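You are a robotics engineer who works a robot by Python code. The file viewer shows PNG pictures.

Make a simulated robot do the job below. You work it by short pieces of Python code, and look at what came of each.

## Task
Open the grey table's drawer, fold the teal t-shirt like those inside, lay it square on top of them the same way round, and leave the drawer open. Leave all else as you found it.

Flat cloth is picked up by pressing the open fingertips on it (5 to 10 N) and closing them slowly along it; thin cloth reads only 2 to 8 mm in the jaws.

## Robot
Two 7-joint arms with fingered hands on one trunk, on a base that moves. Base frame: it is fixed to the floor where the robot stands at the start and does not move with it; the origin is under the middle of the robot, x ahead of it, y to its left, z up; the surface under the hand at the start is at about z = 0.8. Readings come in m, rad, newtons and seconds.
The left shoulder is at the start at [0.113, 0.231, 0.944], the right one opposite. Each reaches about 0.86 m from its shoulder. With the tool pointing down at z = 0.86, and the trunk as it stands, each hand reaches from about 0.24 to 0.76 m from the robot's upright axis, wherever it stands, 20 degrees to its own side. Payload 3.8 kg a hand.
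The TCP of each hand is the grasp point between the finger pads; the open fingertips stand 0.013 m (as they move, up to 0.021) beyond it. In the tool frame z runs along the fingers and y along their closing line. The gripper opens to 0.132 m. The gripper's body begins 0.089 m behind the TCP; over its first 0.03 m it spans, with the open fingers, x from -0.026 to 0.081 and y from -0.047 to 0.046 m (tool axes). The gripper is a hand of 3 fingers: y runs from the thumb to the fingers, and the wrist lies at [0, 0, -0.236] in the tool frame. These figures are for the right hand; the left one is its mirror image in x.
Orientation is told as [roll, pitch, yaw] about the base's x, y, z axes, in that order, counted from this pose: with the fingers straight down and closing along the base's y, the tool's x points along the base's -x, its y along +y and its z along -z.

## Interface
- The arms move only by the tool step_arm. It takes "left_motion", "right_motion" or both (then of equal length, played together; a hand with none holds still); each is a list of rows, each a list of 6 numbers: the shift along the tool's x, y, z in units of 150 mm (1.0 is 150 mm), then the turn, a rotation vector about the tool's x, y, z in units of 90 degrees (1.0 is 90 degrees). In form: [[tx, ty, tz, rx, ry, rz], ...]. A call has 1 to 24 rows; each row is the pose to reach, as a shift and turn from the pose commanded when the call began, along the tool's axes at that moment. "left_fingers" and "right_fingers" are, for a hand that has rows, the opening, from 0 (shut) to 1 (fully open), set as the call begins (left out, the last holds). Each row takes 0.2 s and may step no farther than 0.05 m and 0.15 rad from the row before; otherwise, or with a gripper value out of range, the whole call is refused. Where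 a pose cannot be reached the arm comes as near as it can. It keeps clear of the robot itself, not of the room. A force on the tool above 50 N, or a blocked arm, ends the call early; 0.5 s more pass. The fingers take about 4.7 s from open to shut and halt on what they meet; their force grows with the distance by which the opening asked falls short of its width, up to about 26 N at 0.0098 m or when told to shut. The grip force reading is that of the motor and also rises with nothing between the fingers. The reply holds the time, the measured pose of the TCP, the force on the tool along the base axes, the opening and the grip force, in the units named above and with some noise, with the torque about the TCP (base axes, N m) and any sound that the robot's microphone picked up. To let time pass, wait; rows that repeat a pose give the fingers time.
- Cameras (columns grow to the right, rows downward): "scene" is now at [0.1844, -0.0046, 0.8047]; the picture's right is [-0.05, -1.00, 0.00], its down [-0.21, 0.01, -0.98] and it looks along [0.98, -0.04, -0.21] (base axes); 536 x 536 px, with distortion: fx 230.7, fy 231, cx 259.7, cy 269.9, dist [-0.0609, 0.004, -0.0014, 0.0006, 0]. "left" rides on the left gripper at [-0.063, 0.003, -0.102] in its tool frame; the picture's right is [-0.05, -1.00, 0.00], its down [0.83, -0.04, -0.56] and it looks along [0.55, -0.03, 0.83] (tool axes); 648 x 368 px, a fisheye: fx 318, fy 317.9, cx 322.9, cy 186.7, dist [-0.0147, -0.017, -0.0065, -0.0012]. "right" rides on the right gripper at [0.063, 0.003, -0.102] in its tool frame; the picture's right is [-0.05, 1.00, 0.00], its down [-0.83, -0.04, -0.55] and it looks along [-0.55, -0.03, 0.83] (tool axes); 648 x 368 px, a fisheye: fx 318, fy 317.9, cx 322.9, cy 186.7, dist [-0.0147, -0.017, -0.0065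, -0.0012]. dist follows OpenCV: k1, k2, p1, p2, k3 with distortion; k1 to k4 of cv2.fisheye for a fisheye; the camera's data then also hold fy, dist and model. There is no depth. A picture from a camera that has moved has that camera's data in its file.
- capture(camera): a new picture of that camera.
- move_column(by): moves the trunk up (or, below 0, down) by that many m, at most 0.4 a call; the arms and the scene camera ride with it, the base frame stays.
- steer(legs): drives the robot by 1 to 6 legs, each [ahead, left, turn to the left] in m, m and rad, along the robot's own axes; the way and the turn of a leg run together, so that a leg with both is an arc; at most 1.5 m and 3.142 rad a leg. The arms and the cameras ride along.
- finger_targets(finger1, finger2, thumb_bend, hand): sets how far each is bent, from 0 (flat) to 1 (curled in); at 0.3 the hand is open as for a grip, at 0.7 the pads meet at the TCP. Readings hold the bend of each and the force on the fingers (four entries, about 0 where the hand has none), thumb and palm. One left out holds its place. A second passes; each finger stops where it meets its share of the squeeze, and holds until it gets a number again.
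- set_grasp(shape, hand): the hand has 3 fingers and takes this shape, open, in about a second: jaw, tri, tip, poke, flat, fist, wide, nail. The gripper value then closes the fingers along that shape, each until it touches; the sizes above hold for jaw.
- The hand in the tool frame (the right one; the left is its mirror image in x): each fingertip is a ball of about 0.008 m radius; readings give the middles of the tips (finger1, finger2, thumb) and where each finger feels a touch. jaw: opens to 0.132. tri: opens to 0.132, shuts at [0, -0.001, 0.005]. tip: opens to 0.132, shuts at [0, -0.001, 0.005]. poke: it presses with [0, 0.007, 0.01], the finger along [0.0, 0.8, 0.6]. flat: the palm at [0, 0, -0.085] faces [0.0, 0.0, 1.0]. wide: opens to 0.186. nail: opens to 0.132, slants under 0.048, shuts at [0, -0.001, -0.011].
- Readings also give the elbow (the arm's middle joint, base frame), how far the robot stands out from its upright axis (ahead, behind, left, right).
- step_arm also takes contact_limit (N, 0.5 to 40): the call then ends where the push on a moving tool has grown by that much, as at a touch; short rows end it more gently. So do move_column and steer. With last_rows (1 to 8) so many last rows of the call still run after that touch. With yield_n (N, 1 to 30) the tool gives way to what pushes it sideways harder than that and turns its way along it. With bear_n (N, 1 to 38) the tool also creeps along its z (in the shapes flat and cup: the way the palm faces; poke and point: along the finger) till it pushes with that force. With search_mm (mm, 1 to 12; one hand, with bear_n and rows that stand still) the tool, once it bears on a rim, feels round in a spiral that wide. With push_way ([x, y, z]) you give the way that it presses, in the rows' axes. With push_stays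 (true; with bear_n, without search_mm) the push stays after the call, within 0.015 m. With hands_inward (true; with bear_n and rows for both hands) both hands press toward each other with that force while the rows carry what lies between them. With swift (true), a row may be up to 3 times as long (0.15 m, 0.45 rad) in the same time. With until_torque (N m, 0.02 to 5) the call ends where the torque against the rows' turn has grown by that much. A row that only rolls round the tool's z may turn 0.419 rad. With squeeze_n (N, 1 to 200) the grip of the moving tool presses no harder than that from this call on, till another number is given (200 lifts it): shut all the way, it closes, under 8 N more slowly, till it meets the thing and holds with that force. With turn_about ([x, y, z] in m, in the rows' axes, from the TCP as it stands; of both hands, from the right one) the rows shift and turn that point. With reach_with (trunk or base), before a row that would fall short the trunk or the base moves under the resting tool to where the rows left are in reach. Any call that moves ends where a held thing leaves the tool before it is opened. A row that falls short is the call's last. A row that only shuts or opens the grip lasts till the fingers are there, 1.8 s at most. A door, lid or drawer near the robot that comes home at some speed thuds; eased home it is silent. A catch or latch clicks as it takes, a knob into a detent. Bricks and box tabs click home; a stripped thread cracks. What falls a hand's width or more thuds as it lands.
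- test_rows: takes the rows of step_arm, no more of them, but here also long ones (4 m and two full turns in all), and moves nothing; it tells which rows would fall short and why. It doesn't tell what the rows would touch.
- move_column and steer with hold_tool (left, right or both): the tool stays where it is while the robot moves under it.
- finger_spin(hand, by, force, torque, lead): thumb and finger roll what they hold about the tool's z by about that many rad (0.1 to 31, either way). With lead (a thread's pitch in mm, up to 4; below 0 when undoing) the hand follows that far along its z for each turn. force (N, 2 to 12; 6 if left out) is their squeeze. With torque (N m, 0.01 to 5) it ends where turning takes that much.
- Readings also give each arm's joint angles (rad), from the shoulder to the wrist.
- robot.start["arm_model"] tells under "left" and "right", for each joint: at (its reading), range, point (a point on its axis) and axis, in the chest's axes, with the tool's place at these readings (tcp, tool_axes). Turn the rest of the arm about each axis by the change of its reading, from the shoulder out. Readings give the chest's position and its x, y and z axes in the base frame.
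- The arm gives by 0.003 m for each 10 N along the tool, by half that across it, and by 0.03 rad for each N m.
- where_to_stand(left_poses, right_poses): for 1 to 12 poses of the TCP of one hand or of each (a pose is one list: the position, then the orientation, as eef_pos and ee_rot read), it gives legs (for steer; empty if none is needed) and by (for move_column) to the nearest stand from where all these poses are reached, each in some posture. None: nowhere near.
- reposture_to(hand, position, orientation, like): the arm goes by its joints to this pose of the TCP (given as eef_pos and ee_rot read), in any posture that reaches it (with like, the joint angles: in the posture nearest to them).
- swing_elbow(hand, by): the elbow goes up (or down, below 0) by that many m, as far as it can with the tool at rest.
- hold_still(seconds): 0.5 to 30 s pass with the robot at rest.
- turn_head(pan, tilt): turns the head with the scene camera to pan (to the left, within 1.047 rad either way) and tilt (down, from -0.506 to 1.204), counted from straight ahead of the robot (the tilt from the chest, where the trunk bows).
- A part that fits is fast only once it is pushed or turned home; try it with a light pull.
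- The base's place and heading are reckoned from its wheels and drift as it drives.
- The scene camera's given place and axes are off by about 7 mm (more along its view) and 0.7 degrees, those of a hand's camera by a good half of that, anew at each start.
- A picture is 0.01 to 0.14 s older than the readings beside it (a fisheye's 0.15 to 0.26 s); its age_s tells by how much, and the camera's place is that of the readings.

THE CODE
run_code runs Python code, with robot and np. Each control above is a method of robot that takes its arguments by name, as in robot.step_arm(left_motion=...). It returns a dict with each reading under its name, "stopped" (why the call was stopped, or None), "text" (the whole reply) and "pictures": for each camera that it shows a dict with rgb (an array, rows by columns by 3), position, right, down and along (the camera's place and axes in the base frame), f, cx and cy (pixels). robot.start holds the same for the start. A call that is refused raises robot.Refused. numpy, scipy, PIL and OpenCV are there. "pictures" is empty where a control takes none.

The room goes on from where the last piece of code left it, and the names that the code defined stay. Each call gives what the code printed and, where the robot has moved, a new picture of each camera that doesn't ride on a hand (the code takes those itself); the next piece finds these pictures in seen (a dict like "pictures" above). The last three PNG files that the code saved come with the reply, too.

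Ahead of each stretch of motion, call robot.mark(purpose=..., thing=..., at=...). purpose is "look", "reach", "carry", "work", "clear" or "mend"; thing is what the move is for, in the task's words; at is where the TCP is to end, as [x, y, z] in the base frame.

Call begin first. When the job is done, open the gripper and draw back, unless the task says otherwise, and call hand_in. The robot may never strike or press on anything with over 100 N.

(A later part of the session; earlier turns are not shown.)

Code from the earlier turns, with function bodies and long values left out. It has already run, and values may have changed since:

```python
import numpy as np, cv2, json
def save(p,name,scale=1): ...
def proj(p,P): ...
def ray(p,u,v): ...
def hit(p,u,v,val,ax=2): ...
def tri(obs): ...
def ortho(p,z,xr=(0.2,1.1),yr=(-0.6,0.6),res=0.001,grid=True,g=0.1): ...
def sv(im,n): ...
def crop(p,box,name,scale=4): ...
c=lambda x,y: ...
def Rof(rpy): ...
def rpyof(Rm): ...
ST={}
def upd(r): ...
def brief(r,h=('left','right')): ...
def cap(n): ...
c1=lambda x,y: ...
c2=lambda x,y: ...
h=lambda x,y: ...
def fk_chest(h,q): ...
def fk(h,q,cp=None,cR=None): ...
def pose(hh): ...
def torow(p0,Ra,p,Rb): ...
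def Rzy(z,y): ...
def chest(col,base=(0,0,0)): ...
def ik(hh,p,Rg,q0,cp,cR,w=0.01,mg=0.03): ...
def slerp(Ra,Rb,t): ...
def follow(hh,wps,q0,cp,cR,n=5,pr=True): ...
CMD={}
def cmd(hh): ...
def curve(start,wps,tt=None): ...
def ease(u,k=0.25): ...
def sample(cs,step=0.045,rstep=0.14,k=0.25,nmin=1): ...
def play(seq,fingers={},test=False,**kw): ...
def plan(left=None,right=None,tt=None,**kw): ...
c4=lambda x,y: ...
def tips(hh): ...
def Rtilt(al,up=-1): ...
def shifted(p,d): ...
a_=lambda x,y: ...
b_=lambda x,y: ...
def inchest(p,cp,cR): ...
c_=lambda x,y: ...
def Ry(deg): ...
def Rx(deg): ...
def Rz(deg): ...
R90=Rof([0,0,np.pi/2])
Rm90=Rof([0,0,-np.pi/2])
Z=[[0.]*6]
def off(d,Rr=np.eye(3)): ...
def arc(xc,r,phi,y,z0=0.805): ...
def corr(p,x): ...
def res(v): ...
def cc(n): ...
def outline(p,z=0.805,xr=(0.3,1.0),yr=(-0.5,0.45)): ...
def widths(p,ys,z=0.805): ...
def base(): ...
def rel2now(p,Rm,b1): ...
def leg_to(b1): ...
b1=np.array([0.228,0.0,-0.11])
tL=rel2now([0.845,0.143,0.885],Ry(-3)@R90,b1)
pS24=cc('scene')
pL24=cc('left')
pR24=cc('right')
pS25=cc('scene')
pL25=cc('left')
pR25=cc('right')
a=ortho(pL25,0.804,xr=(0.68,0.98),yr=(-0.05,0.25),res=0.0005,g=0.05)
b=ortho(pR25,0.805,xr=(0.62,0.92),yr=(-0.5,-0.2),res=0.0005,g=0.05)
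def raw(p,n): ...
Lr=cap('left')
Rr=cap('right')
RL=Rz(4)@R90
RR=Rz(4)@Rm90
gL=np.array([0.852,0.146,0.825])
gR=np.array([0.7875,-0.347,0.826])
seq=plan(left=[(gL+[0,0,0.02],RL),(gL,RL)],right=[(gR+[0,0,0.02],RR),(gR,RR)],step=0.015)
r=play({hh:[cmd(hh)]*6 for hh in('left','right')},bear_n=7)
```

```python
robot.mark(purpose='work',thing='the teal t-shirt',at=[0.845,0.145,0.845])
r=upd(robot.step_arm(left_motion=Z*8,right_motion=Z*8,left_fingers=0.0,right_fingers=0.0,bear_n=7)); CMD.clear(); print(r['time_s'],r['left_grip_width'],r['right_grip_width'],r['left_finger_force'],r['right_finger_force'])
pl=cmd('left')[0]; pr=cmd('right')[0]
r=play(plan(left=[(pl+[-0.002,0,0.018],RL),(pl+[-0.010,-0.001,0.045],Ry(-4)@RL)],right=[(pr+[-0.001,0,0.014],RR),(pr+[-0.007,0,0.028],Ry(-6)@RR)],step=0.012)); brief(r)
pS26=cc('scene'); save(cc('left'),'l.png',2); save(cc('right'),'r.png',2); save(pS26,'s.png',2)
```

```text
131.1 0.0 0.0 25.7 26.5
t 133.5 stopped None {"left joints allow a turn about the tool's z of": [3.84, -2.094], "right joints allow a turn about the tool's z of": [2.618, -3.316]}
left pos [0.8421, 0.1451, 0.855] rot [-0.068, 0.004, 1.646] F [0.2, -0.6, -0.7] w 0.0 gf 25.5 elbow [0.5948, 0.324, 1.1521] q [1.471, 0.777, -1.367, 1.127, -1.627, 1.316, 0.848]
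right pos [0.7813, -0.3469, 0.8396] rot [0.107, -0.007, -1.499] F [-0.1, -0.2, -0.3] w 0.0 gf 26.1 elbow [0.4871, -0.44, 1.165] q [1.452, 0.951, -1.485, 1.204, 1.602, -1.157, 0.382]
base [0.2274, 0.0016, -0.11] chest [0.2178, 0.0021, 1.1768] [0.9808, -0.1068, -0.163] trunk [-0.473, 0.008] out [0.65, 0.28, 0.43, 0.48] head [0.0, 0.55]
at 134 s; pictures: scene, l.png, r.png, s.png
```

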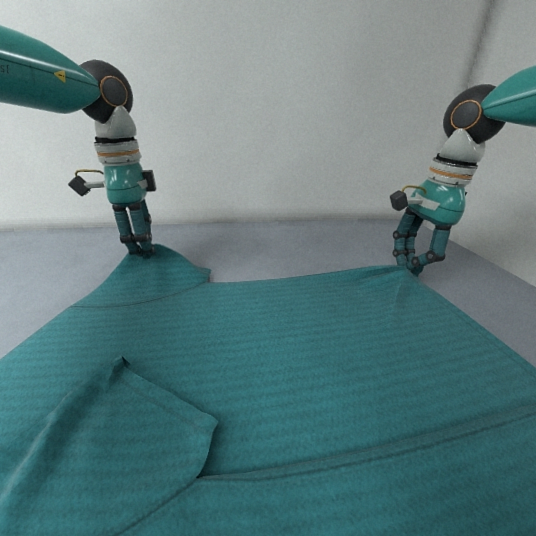

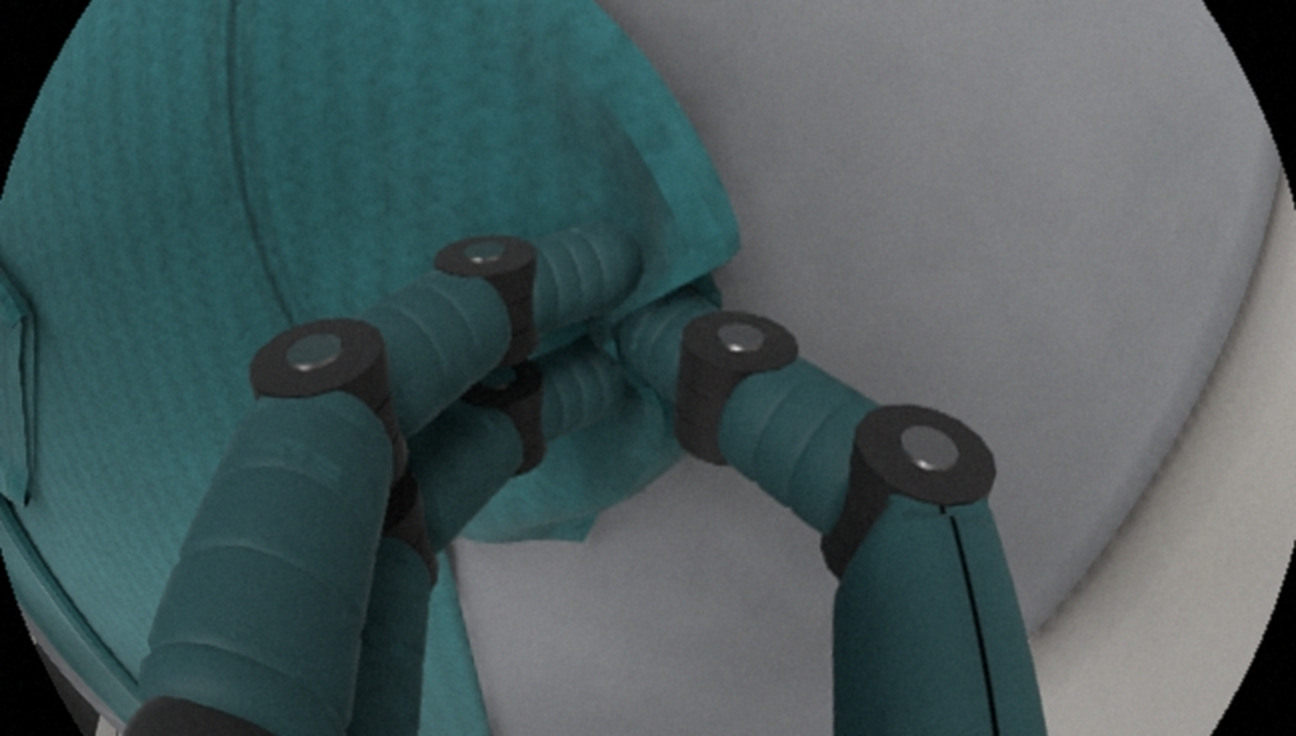

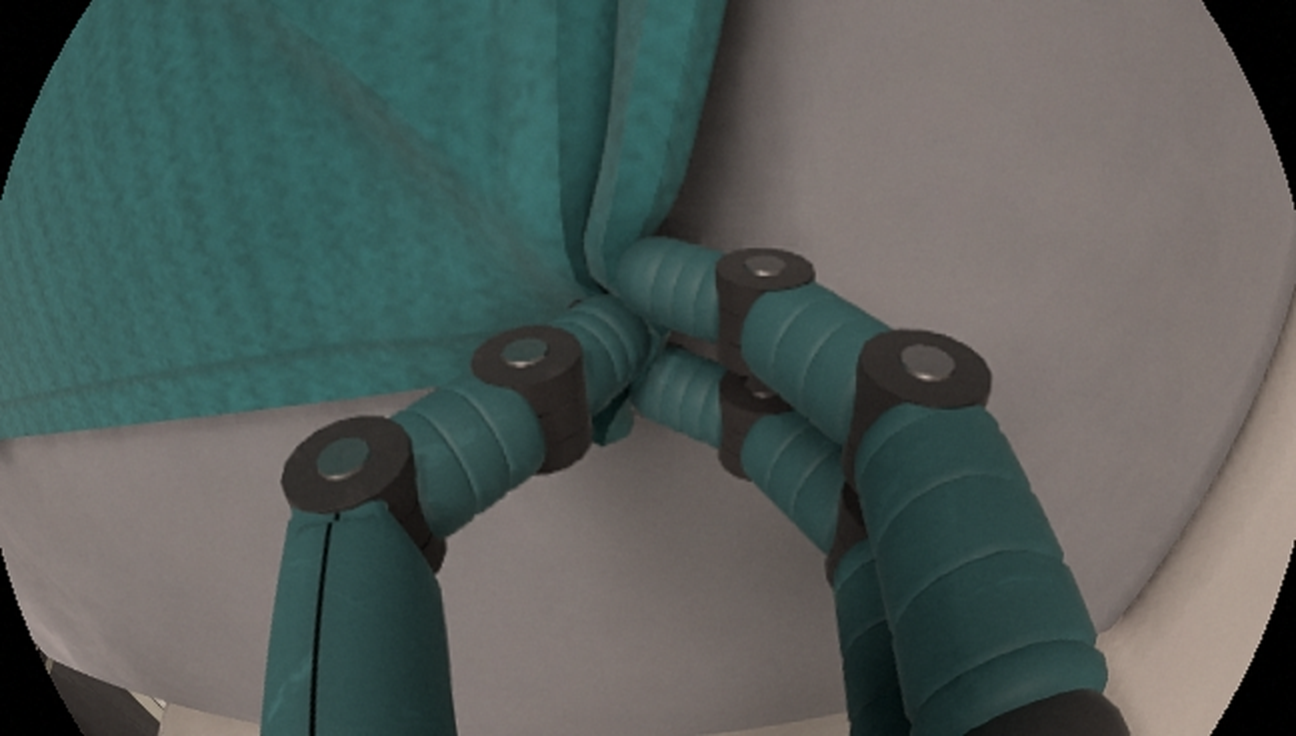

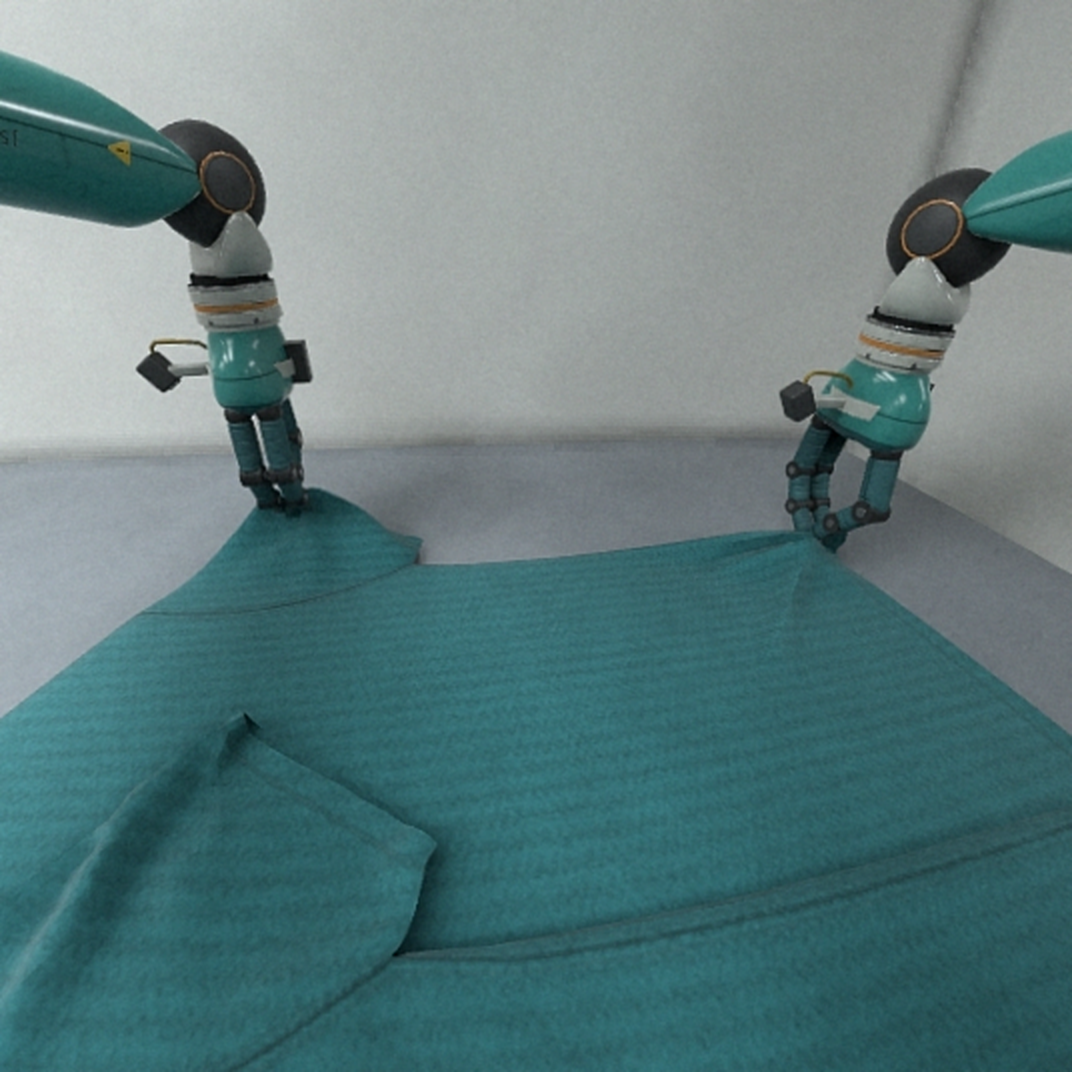

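```python
for n,a,b in[('pit',(398,1004),(398,955)),('tip',(234,738),(245,712)),('edge',(1060,830),(1060,812))]: print(n,np.round(hit(pS25,*h(*a),0.809),3),np.round(hit(pS26,*h(*b),0.809),3))
sft=0.018
u=np.array([np.cos(np.radians(4)),np.sin(np.radians(4)),0])
cL=np.array([0.672+sft,0.134,0.805]); cR_=np.array([0.688+sft,-0.353,0.805])
def arc2(c,r,phi): a=np.radians(phi); return c+r*np.cos(a)*u+np.array([0,0,r*np.sin(a)])
def TL(t): return Rz(4)@Ry(-t)@R90
def TR(t): return Rz(4)@Ry(-t)@Rm90
wl=[(arc2(cL,0.168,50),TL(14)),(arc2(cL,0.172,78),TL(24)),(arc2(cL,0.170,102),TL(30))]
wr=[(arc2(cR_,0.088,52),TR(16)),(arc2(cR_,0.092,78),TR(26)),(arc2(cR_,0.090,100),TR(32))]
seq=plan(left=wl,right=wr,tt=[0,0.38,0.7,1],step=0.022,k=0.15); play(seq,test=True)
oL=follow('left',wl,ST['left_joint angles'],None,None); oR=follow('right',wr,ST['right_joint angles'],None,None)
for bx in(0.0,0.06):
    print('base',bx)
    cp,cRm=chest(0.25,(bx,0.0,0.0))
    follow('left',[wl[-1],(arc2(cL,0.165,140),TL(48)),(cL-0.16*u+[0,0,0.042],TL(62))],oL[-1][0],cp,cRm)
    follow('right',[wr[-1],(arc2(cR_,0.088,130),TR(48)),(cR_-0.075*u+[0,0,0.038],TR(62))],oR[-1][0],cp,cRm)
```

```text
pit [0.489 0.016 0.809] [0.506 0.017 0.809]
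tip [0.618 0.124 0.809] [0.637 0.124 0.809]
edge [ 0.508 -0.315  0.809] [ 0.516 -0.325  0.809]
15 rows; ['every row is in reach']
[0.798 0.142 0.934] q [ 1.56  1.01 -1.37  1.65 -1.75  1.33  1.18] err 0.000 0.000 max 0.000 0.000 elbow [0.57 0.38 1.21]
[0.726 0.136 0.973] q [ 1.62  1.16 -1.38  2.11 -1.92  1.39  1.54] err 0.000 0.000 max 0.000 0.000 elbow [0.55 0.41 1.23]
[0.655 0.132 0.971] q [ 1.63  1.16 -1.42  2.43 -2.08  1.5   1.85] err 0.000 0.000 max 0.000 0.000 elbow [0.55 0.42 1.24]
[ 0.76  -0.349  0.874] q [ 1.44  1.16 -1.46  1.56  1.45 -1.03  0.58] err 0.000 0.000 max 0.000 0.000 elbow [ 0.44 -0.49  1.19]
[ 0.725 -0.352  0.895] q [ 1.37  1.36 -1.43  1.88  1.21 -0.9   0.82] err 0.000 0.000 max 0.000 0.000 elbow [ 0.39 -0.52  1.2 ]
[ 0.69  -0.354  0.894] q [ 1.27  1.48 -1.4   2.08  0.97 -0.82  1.  ] err 0.000 0.000 max 0.000 0.000 elbow [ 0.35 -0.54  1.21]
base 0.0
[0.655 0.132 0.971] q [ 1.68  0.79 -1.43  1.39 -1.94  1.18  1.14] err 0.000 0.000 max 0.000 0.000 elbow [0.34 0.35 1.21]
[0.564 0.125 0.911] q [ 1.5   0.88 -1.55  1.97 -2.62  1.31  1.76] err 0.000 0.000 max 0.000 0.000 elbow [0.32 0.39 1.17]
[0.53  0.123 0.847] q [ 1.9   0.43 -2.42  1.97 -2.83  1.37  2.74] err 0.000 0.000 max 0.000 0.000 elbow [0.36 0.23 1.23]
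[ 0.69  -0.354  0.894] q [ 1.38  1.06 -1.34  1.15  1.4  -0.81  0.42] err 0.000 0.000 max 0.000 0.000 elbow [ 0.29 -0.44  1.16]
[ 0.65  -0.357  0.872] q [ 1.1   1.22 -1.22  1.55  0.74 -0.58  0.99] err 0.000 0.000 max 0.000 0.000 elbow [ 0.22 -0.5   1.13]
[ 0.631 -0.358  0.843] q [ 0.7   1.13 -0.88  1.61  0.08 -0.5   1.31] err 0.000 0.000 max 0.000 0.000 elbow [ 0.17 -0.5   1.06]
base 0.06
[0.655 0.132 0.971] q [ 1.67  0.9  -1.44  1.69 -1.99  1.25  1.33] err 0.000 0.000 max 0.000 0.000 elbow [0.39 0.38 1.22]
[0.564 0.125 0.911] q [ 1.49  0.9  -1.59  2.18 -2.67  1.46  1.88] err 0.000 0.000 max 0.000 0.000 elbow [0.38 0.4  1.17]
[0.53  0.123 0.847] q [ 1.87  0.4  -2.41  2.13 -2.83  1.57  2.79] err 0.000 0.000 max 0.000 0.000 elbow [0.42 0.23 1.22]
[ 0.69  -0.354  0.894] q [ 1.34  1.24 -1.38  1.49  1.27 -0.79  0.65] err 0.000 0.000 max 0.000 0.000 elbow [ 0.31 -0.48  1.18]
[ 0.65  -0.357  0.872] q [ 1.01  1.36 -1.22  1.8   0.56 -0.62  1.2 ] err 0.000 0.000 max 0.000 0.000 elbow [ 0.25 -0.52  1.15]
[ 0.631 -0.358  0.843] q [ 0.6   1.26 -0.93  1.83 -0.11 -0.58  1.55] err 0.000 0.000 max 0.000 0.000 elbow [ 0.2  -0.53  1.08]
at 134 s; pictures: scene
```

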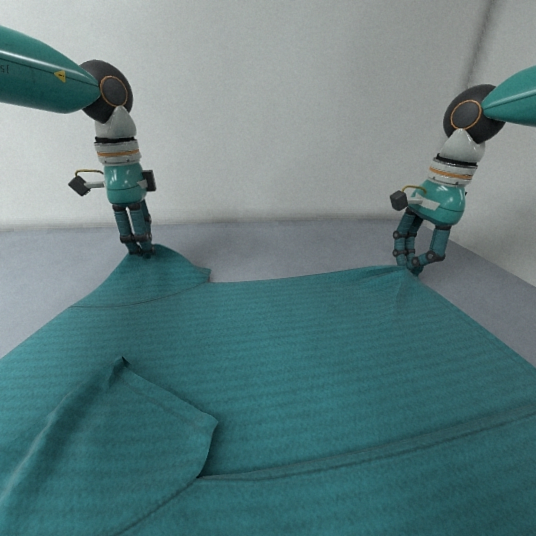

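```python
wl=[(arc2(cL,0.168,50),TL(12)),(arc2(cL,0.172,78),TL(19)),(arc2(cL,0.170,100),TL(24))]
seq=plan(left=wl,right=wr,tt=[0,0.38,0.7,1],step=0.022,k=0.15)
robot.mark(purpose='work',thing='the teal t-shirt',at=[float(x) for x in wl[-1][0]])
r=play(seq); brief(r)
b1=np.array([0.03,0.0,-0.11])
r=upd(robot.steer(legs=[leg_to(b1)],hold_tool='both')); CMD.clear(); brief(r)
pS27=cc('scene'); pL27=cc('left'); pR27=cc('right'); save(pL27,'l.png',2); save(pR27,'r.png',2); save(pS27,'s.png',2)
widths(pS27,[0.27,0.2,0.1,0.0,-0.05,-0.1,-0.2,-0.28,-0.35])
```

```text
t 138.0 stopped None {"left joints allow a turn about the tool's z of": [4.887, -1.571], "right joints allow a turn about the tool's z of": [2.094, -4.712]}
left pos [0.6601, 0.1316, 0.9677] rot [-0.421, -0.004, 1.644] F [0.1, -0.5, -0.7] w 0.0 gf 26.3 elbow [0.5479, 0.419, 1.225] q [1.574, 1.162, -1.339, 2.335, -1.963, 1.492, 1.738]
right pos [0.6905, -0.3554, 0.89] rot [0.555, 0.0, -1.499] F [-0.3, -0.1, 0.0] w 0.0 gf 25.9 elbow [0.355, -0.5378, 1.211] q [1.316, 1.475, -1.471, 2.07, 0.97, -0.798, 1.019]
base [0.2274, 0.0015, -0.11] chest [0.2176, 0.0022, 1.177] [0.981, -0.1068, -0.1621] trunk [-0.473, 0.008] out [0.52, 0.28, 0.52, 0.6] head [0.0, 0.55]
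t 142.7 stopped None {}
left pos [0.6652, 0.1324, 0.9669] rot [-0.421, -0.004, 1.646] F [-0.1, -0.4, -0.6] w 0.0 gf 26.1 elbow [0.3889, 0.3621, 1.2111] q [1.607, 0.96, -1.358, 1.541, -1.883, 1.293, 1.173]
right pos [0.6964, -0.354, 0.8896] rot [0.56, -0.002, -1.499] F [-0.4, -0.1, -0.3] w 0.0 gf 25.7 elbow [0.295, -0.4441, 1.1689] q [1.463, 0.965, -1.456, 1.166, 1.417, -0.771, 0.447]
base [0.0368, -0.0014, -0.1] chest [0.0263, -0.0004, 1.1763] [0.9806, -0.1047, -0.1659] trunk [-0.473, 0.009] out [0.72, 0.28, 0.47, 0.48] head [0.0, 0.55]
y 0.27 near 0.428 far 1.000 w 0.572
y 0.20 near 0.407 far 1.000 w 0.593
y 0.10 near 0.408 far 1.000 w 0.592
y 0.00 near 0.412 far 0.895 w 0.483
y -0.05 near 0.413 far 0.888 w 0.475
y -0.10 near 0.415 far 0.881 w 0.466
y -0.20 near 0.418 far 0.867 w 0.449
y -0.28 near 0.421 far 0.869 w 0.448
y -0.35 near 0.423 far 0.885 w 0.462
at 143 s; pictures: scene, l.png, r.png, s.png
```

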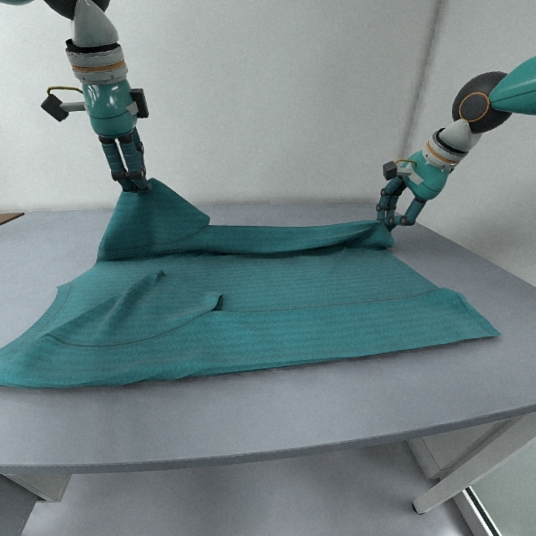

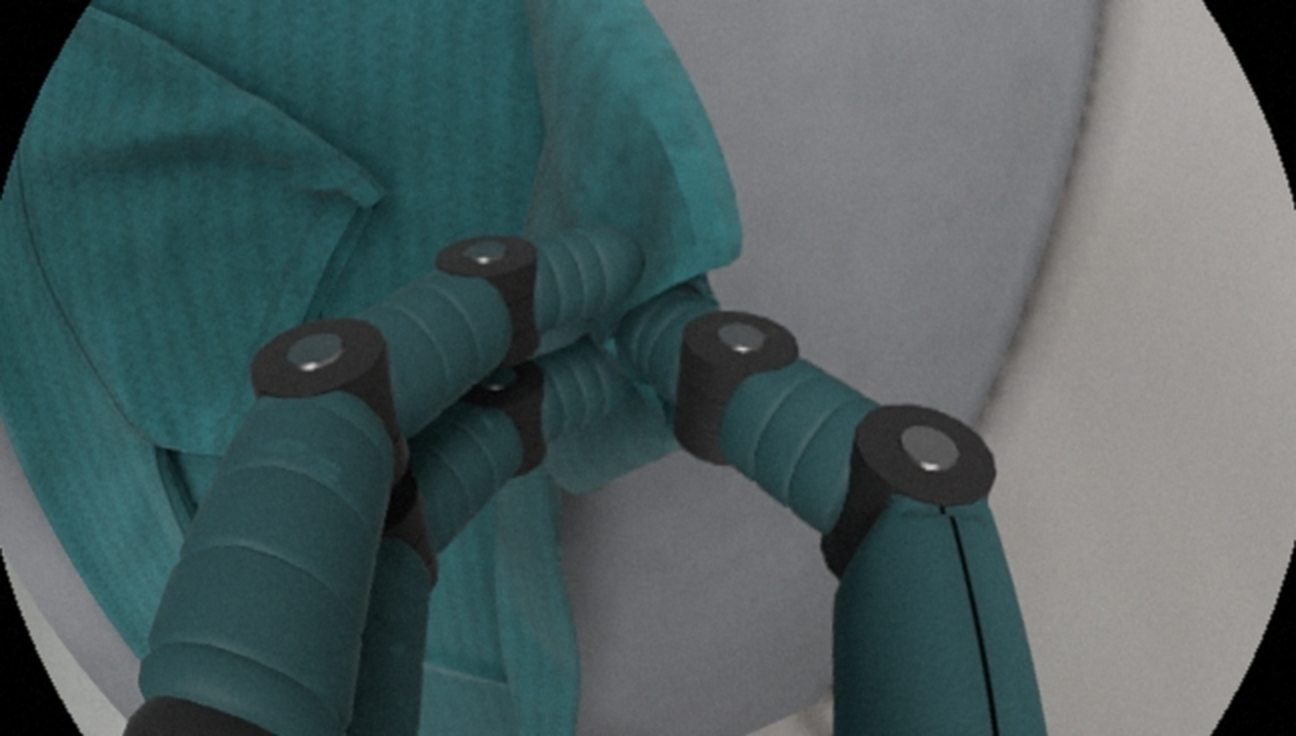

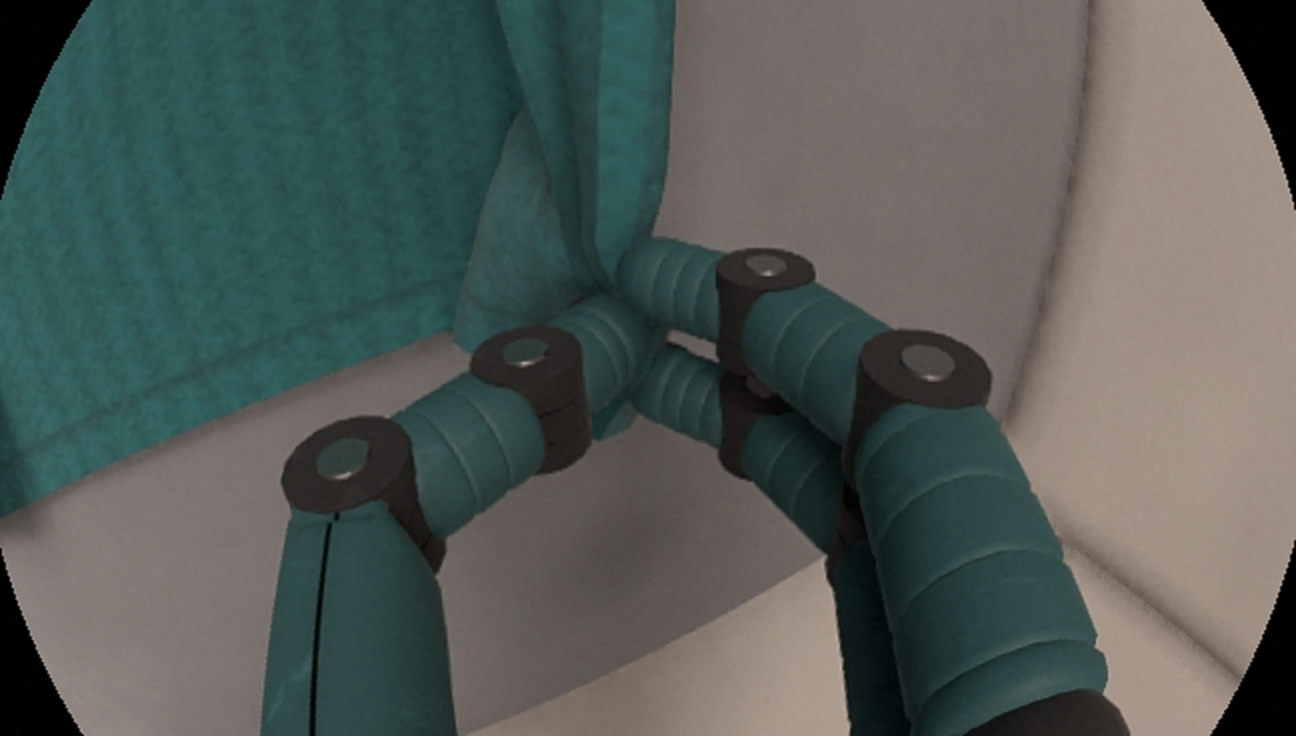

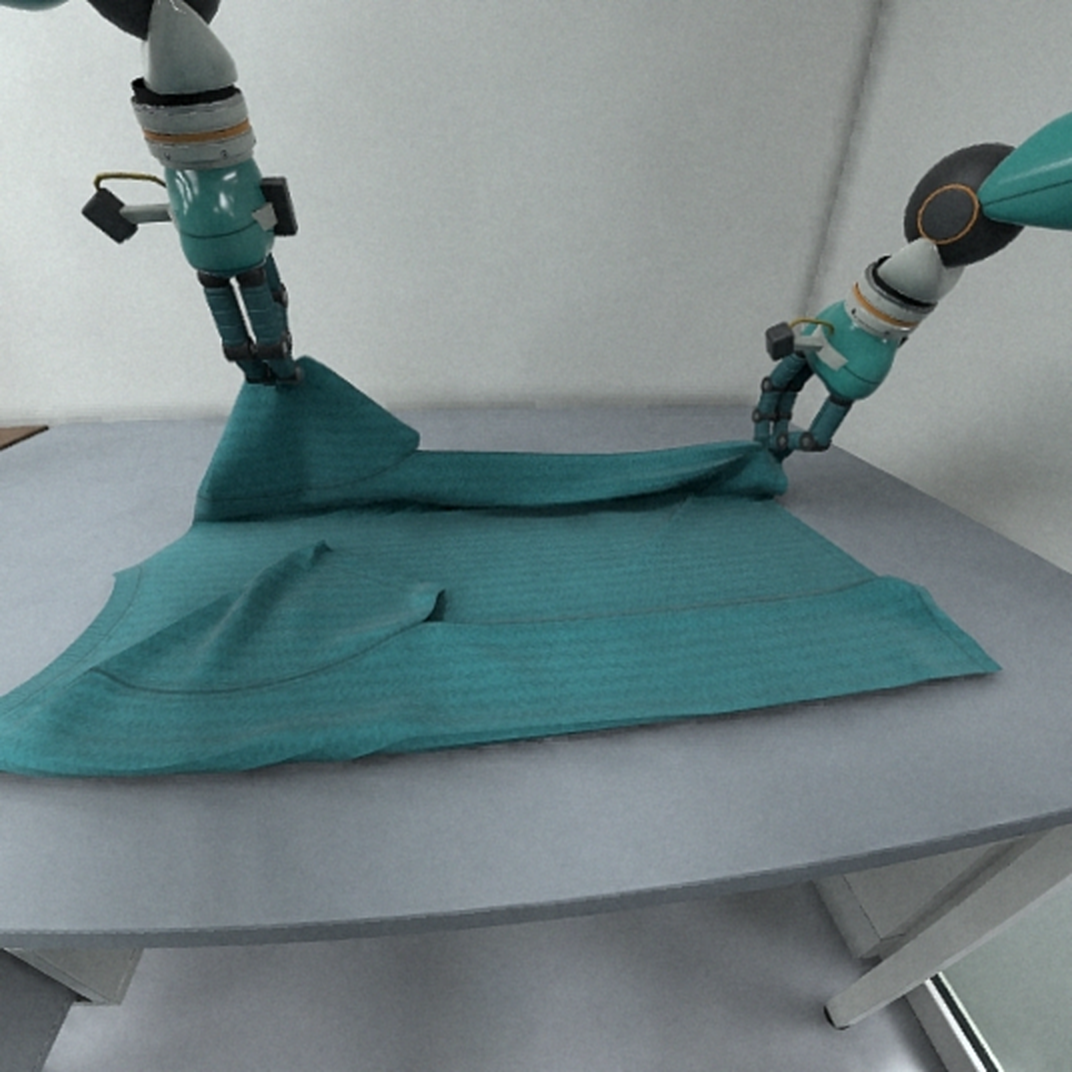

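```python
for tl in(58,52,46):
    wl=[(arc2(cL,0.168,138),TL(0.75*tl)),(cL-0.158*u+[0,0,0.045],TL(tl))]
    wr=[(arc2(cR_,0.088,128),TR(48)),(cR_-0.076*u+[0,0,0.038],TR(62))]
    seq=plan(left=wl,right=wr,tt=[0,0.6,1],step=0.02,rstep=0.08); print(tl); play(seq,test=True)
```

```text
58
14 rows; ['every row is in reach']
52
14 rows; ['every row is in reach']
46
14 rows; ['every row is in reach']
at 143 s; pictures: scene
```

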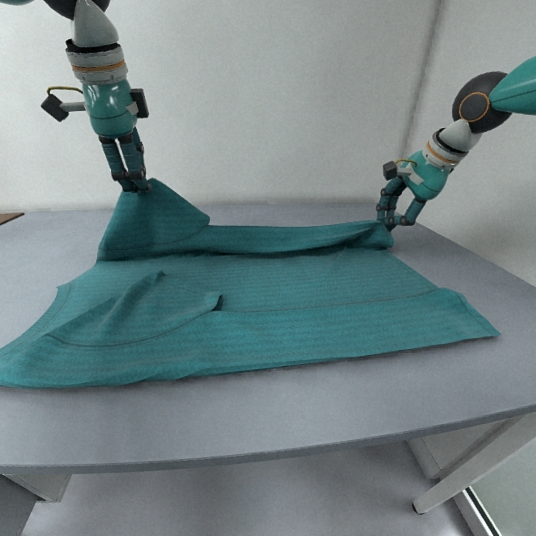

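```python
tl=55
wl=[(arc2(cL,0.168,138),TL(0.75*tl)),(cL-0.158*u+[0,0,0.046],TL(tl))]
seq=plan(left=wl,right=wr,tt=[0,0.6,1],step=0.02,rstep=0.08)
robot.mark(purpose='work',thing='the teal t-shirt',at=[float(x) for x in wl[-1][0]])
r=play(seq); brief(r)
pS28=cc('scene'); pL28=cc('left'); pR28=cc('right'); save(pL28,'l.png',2); save(pR28,'r.png',2); save(pS28,'s.png',2)
widths(pS28,[0.27,0.2,0.1,0.0,-0.05,-0.1,-0.2,-0.28,-0.35],z=0.812)
```

```text
t 146.4 stopped None {"left joints allow a turn about the tool's z of": [5.934, -0.524], "right joints allow a turn about the tool's z of": [4.014, -5.76]}
left pos [0.5327, 0.1231, 0.8514] rot [-0.956, 0.002, 1.637] F [0.0, -0.9, -0.8] w 0.0 gf 26.2 elbow [0.4091, 0.306, 1.203] q [1.717, 0.764, -2.171, 2.176, -2.861, 1.473, 2.464]
right pos [0.6298, -0.3579, 0.8435] rot [1.084, -0.002, -1.501] F [0.0, -0.5, -0.1] w 0.0 gf 26.6 elbow [0.1831, -0.511, 1.0691] q [0.852, 1.117, -1.089, 1.658, -0.005, -0.524, 1.45]
base [0.0367, -0.0014, -0.1] chest [0.0263, -0.0003, 1.1761] [0.9804, -0.1046, -0.1672] trunk [-0.473, 0.009] out [0.64, 0.28, 0.42, 0.56] head [0.0, 0.55]
y 0.27 near 0.433 far 0.770 w 0.337
y 0.20 near 0.403 far 0.693 w 0.290
y 0.10 near 0.403 far 0.700 w 0.297
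y 0.00 near 0.407 far 0.700 w 0.293
y -0.05 near 0.408 far 0.700 w 0.292
y -0.10 near 0.410 far 0.703 w 0.293
y -0.20 near 0.413 far 0.712 w 0.299
y -0.28 near 0.416 far 0.715 w 0.299
y -0.35 near 0.418 far 0.701 w 0.283
at 147 s; pictures: scene, l.png, r.png, s.png
```

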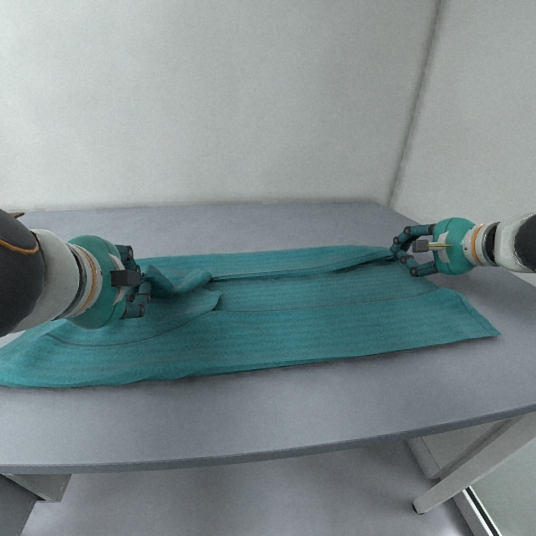

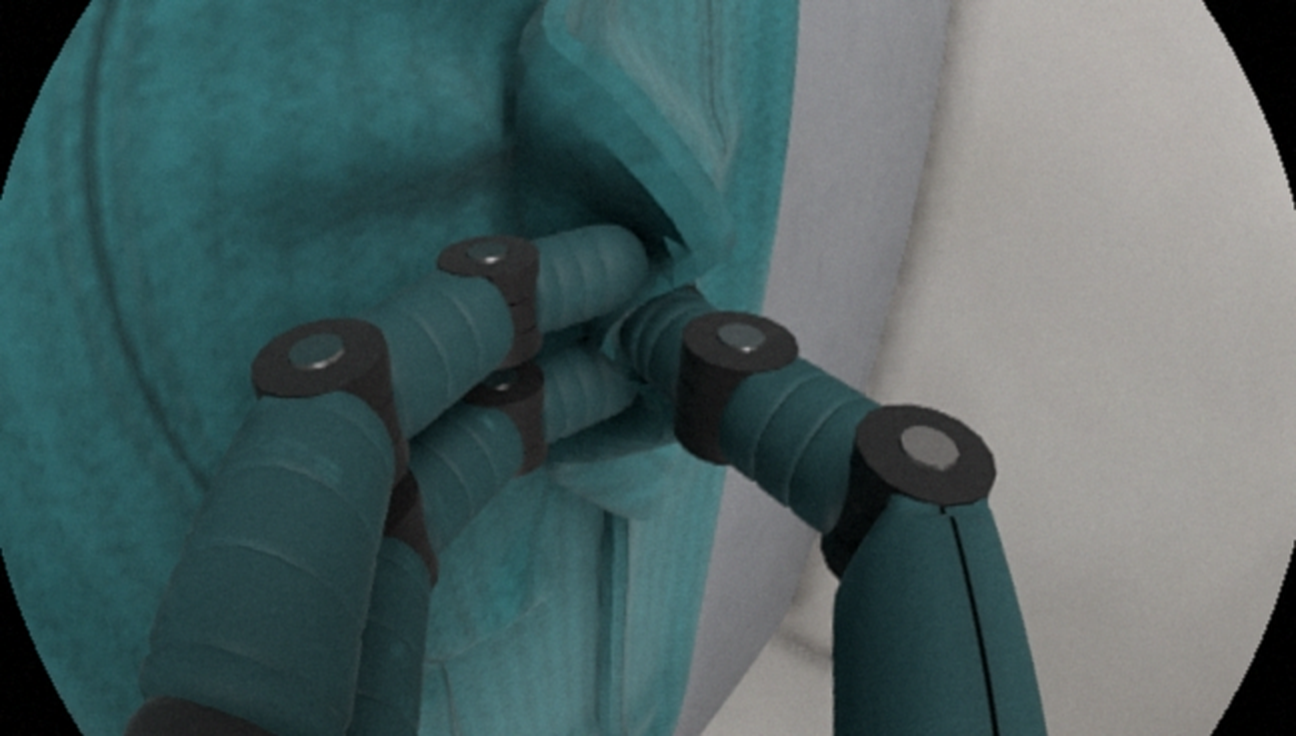

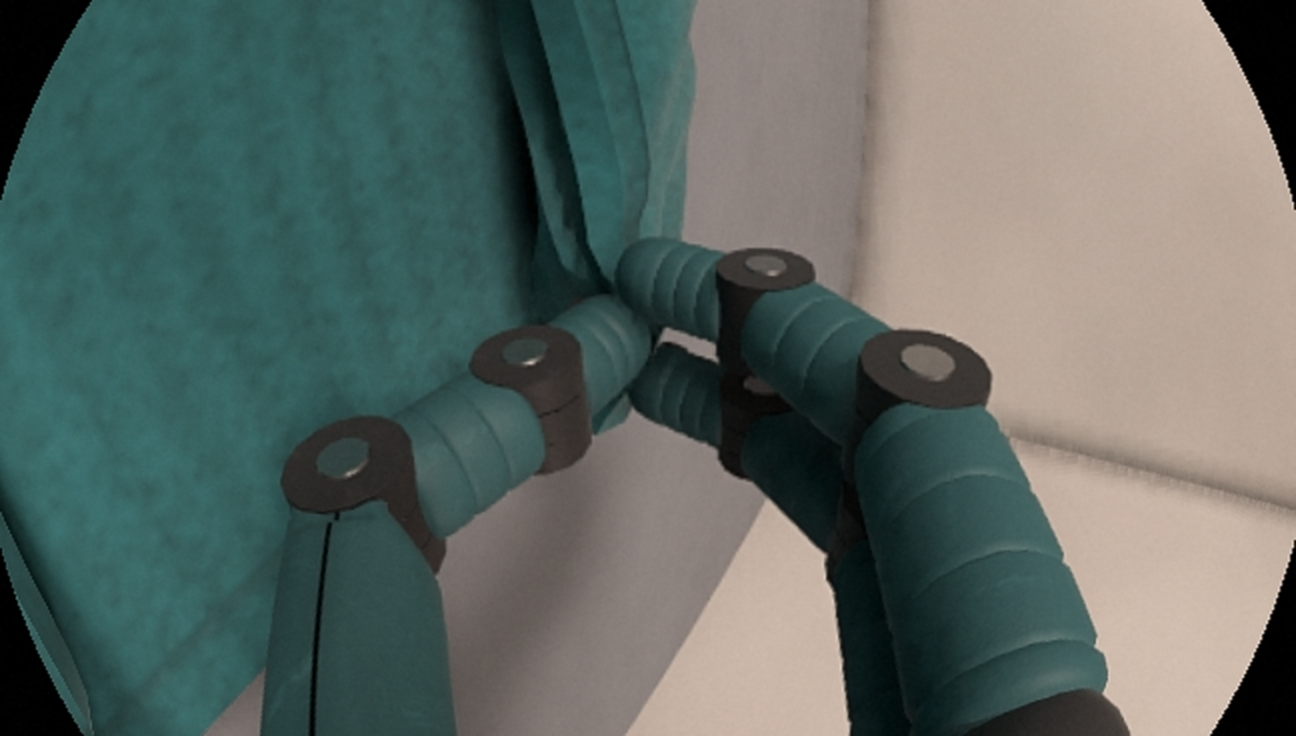

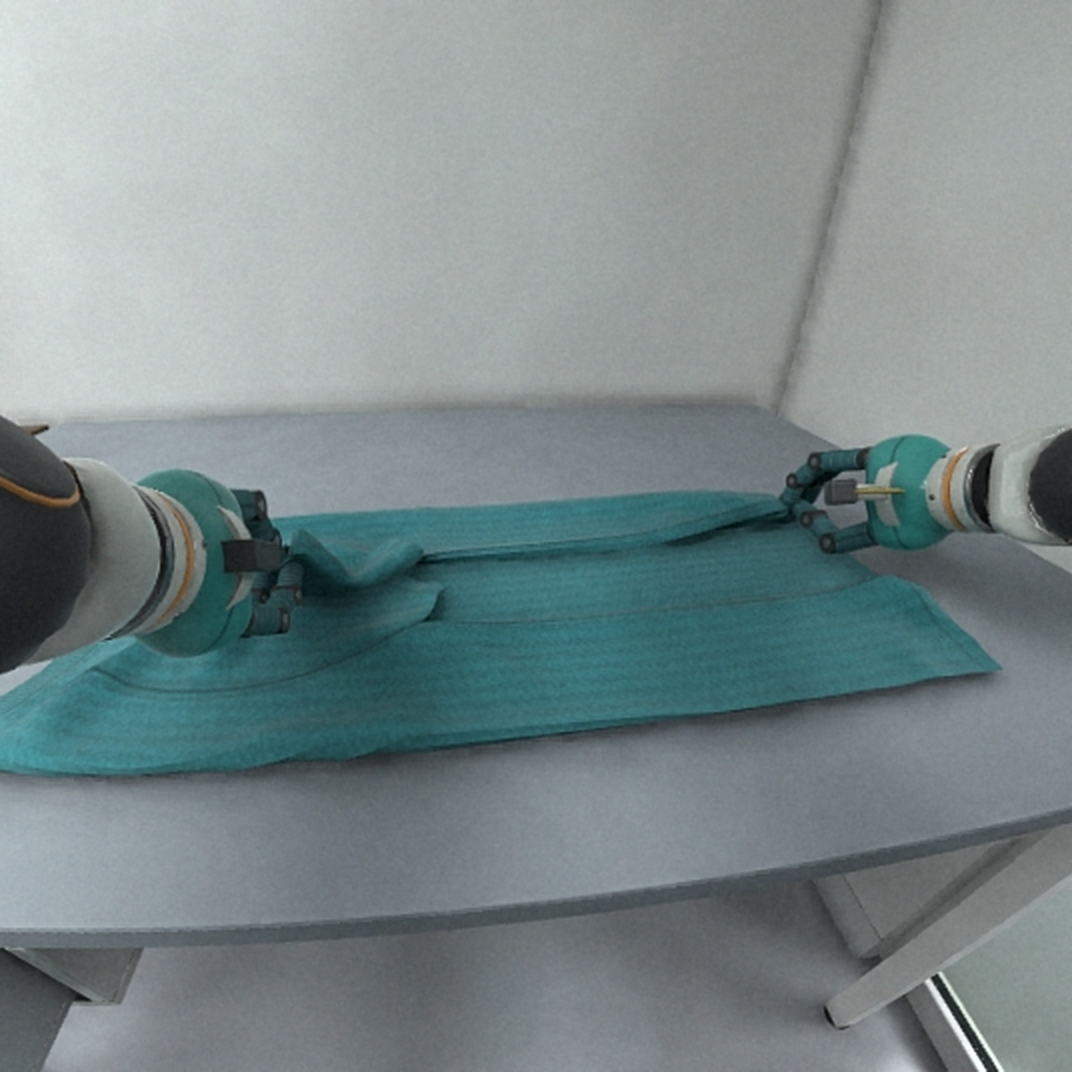

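```python
def edge_at(p,uvs,z):
    P=np.array([hit(p,*h(*uv),z) for uv in uvs]); return P
for z in(0.808,0.814,0.82):
    print(z); print(' L',np.round(edge_at(pL28,[(798,5),(765,290),(715,540),(680,730)],z)[:,:2],3).tolist())
    print(' R',np.round(edge_at(pR28,[(696,5),(693,100),(683,225)],z)[:,:2],3).tolist())
    print(' S',np.round(edge_at(pS28,[(280,519),(420,508),(560,499),(690,490),(760,494)],z)[:,:2],3).tolist())
```

```text
0.808
 L [[0.692, 0.197], [0.705, 0.068], [0.709, -0.098], [0.747, -0.416]]
 R [[0.723, -0.29], [0.72, -0.321], [0.713, -0.361]]
 S [[0.7, 0.184], [0.711, 0.034], [0.718, -0.125], [0.728, -0.288], [0.71, -0.37]]
0.814
 L [[0.677, 0.196], [0.69, 0.074], [0.694, -0.081], [0.73, -0.381]]
 R [[0.709, -0.29], [0.707, -0.319], [0.701, -0.356]]
 S [[0.689, 0.178], [0.699, 0.033], [0.706, -0.123], [0.716, -0.281], [0.698, -0.361]]
0.82
 L [[0.663, 0.195], [0.674, 0.081], [0.678, -0.065], [0.712, -0.345]]
 R [[0.696, -0.291], [0.694, -0.318], [0.688, -0.352]]
 S [[0.677, 0.173], [0.687, 0.031], [0.694, -0.12], [0.703, -0.274], [0.686, -0.352]]
at 147 s; pictures: none, as the robot has not moved
```

```python
pl,Rl=cmd('left'); pr,Rr_=cmd('right')
robot.mark(purpose='work',thing='the teal t-shirt',at=[float(x) for x in pl-0.028*u])
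r=play(plan(left=[(pl-0.028*u+[0,0,-0.002],TL(52))],right=[(pr-0.038*u+[0,0,-0.003],Rr_)],step=0.01)); print(r['left_wrist_force'],r['right_wrist_force'])
pS29=cc('scene'); widths(pS29,[0.2,0.1,0.0,-0.1,-0.2,-0.28,-0.35],z=0.810)
pl,Rl=cmd('left'); pr,Rr_=cmd('right')
robot.mark(purpose='clear',thing='the teal t-shirt',at=[0.52,0.12,0.92])
r=play({hh:[(cmd(hh)[0]+[0,0,0.003],cmd(hh)[1])]*4 for hh in('left','right')},fingers={'left':0.2,'right':0.2})
seq=plan(left=[(pl+[-0.016,0,0.022],TL(44)),(np.array([0.53,0.125,0.93]),TL(0))],right=[(pr+[-0.016,0,0.02],TR(52)),(np.array([0.60,-0.31,0.92]),TR(0))],tt=[0,0.25,1],step=0.03)
r=play(seq); brief(r)
pS30=cc('scene'); pL30=cc('left'); pR30=cc('right'); save(pL30,'l.png',2); save(pR30,'r.png',2); save(pS30,'s.png',2)
widths(pS30,[0.2,0.1,0.0,-0.1,-0.2,-0.28,-0.35],z=0.810)
```

```text
[0.2, -0.8, -0.8] [0.2, -0.1, -0.1]
y 0.20 near 0.404 far 0.692 w 0.288
y 0.10 near 0.405 far 0.701 w 0.296
y 0.00 near 0.408 far 0.708 w 0.300
y -0.10 near 0.412 far 0.706 w 0.294
y -0.20 near 0.414 far 0.699 w 0.285
y -0.28 near 0.417 far 0.691 w 0.274
y -0.35 near 0.420 far 0.676 w 0.256
t 153.3 stopped None {"left joints allow a turn about the tool's z of": [4.189, -2.094], "right joints allow a turn about the tool's z of": [2.618, -3.316]}
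left pos [0.5303, 0.1248, 0.9306] rot [0.004, 0.0, 1.641] F [-0.1, -0.3, -0.3] w 0.028 gf 0.1 elbow [0.377, 0.346, 1.2979] q [1.97, 0.984, -1.944, 1.712, -1.234, 1.086, 1.134]
right pos [0.5998, -0.3095, 0.9199] rot [0.0, -0.002, -1.501] F [-0.6, -0.4, 0.0] w 0.0264 gf 0.0 elbow [0.32, -0.408, 1.195] q [1.588, 0.86, -1.415, 1.084, 1.681, -1.431, 0.368]
base [0.0367, -0.0014, -0.1] chest [0.0255, 0.0002, 1.177] [0.981, -0.1047, -0.1633] trunk [-0.473, 0.009] out [0.66, 0.28, 0.46, 0.44] head [0.0, 0.55]
y 0.20 near 0.404 far 0.690 w 0.286
y 0.10 near 0.405 far 0.698 w 0.293
y 0.00 near 0.408 far 0.703 w 0.295
y -0.10 near 0.412 far 0.699 w 0.287
y -0.20 near 0.414 far 0.700 w 0.286
y -0.28 near 0.417 far 0.704 w 0.287
y -0.35 near 0.420 far 0.692 w 0.272
at 153 s; pictures: scene, l.png, r.png, s.png
```

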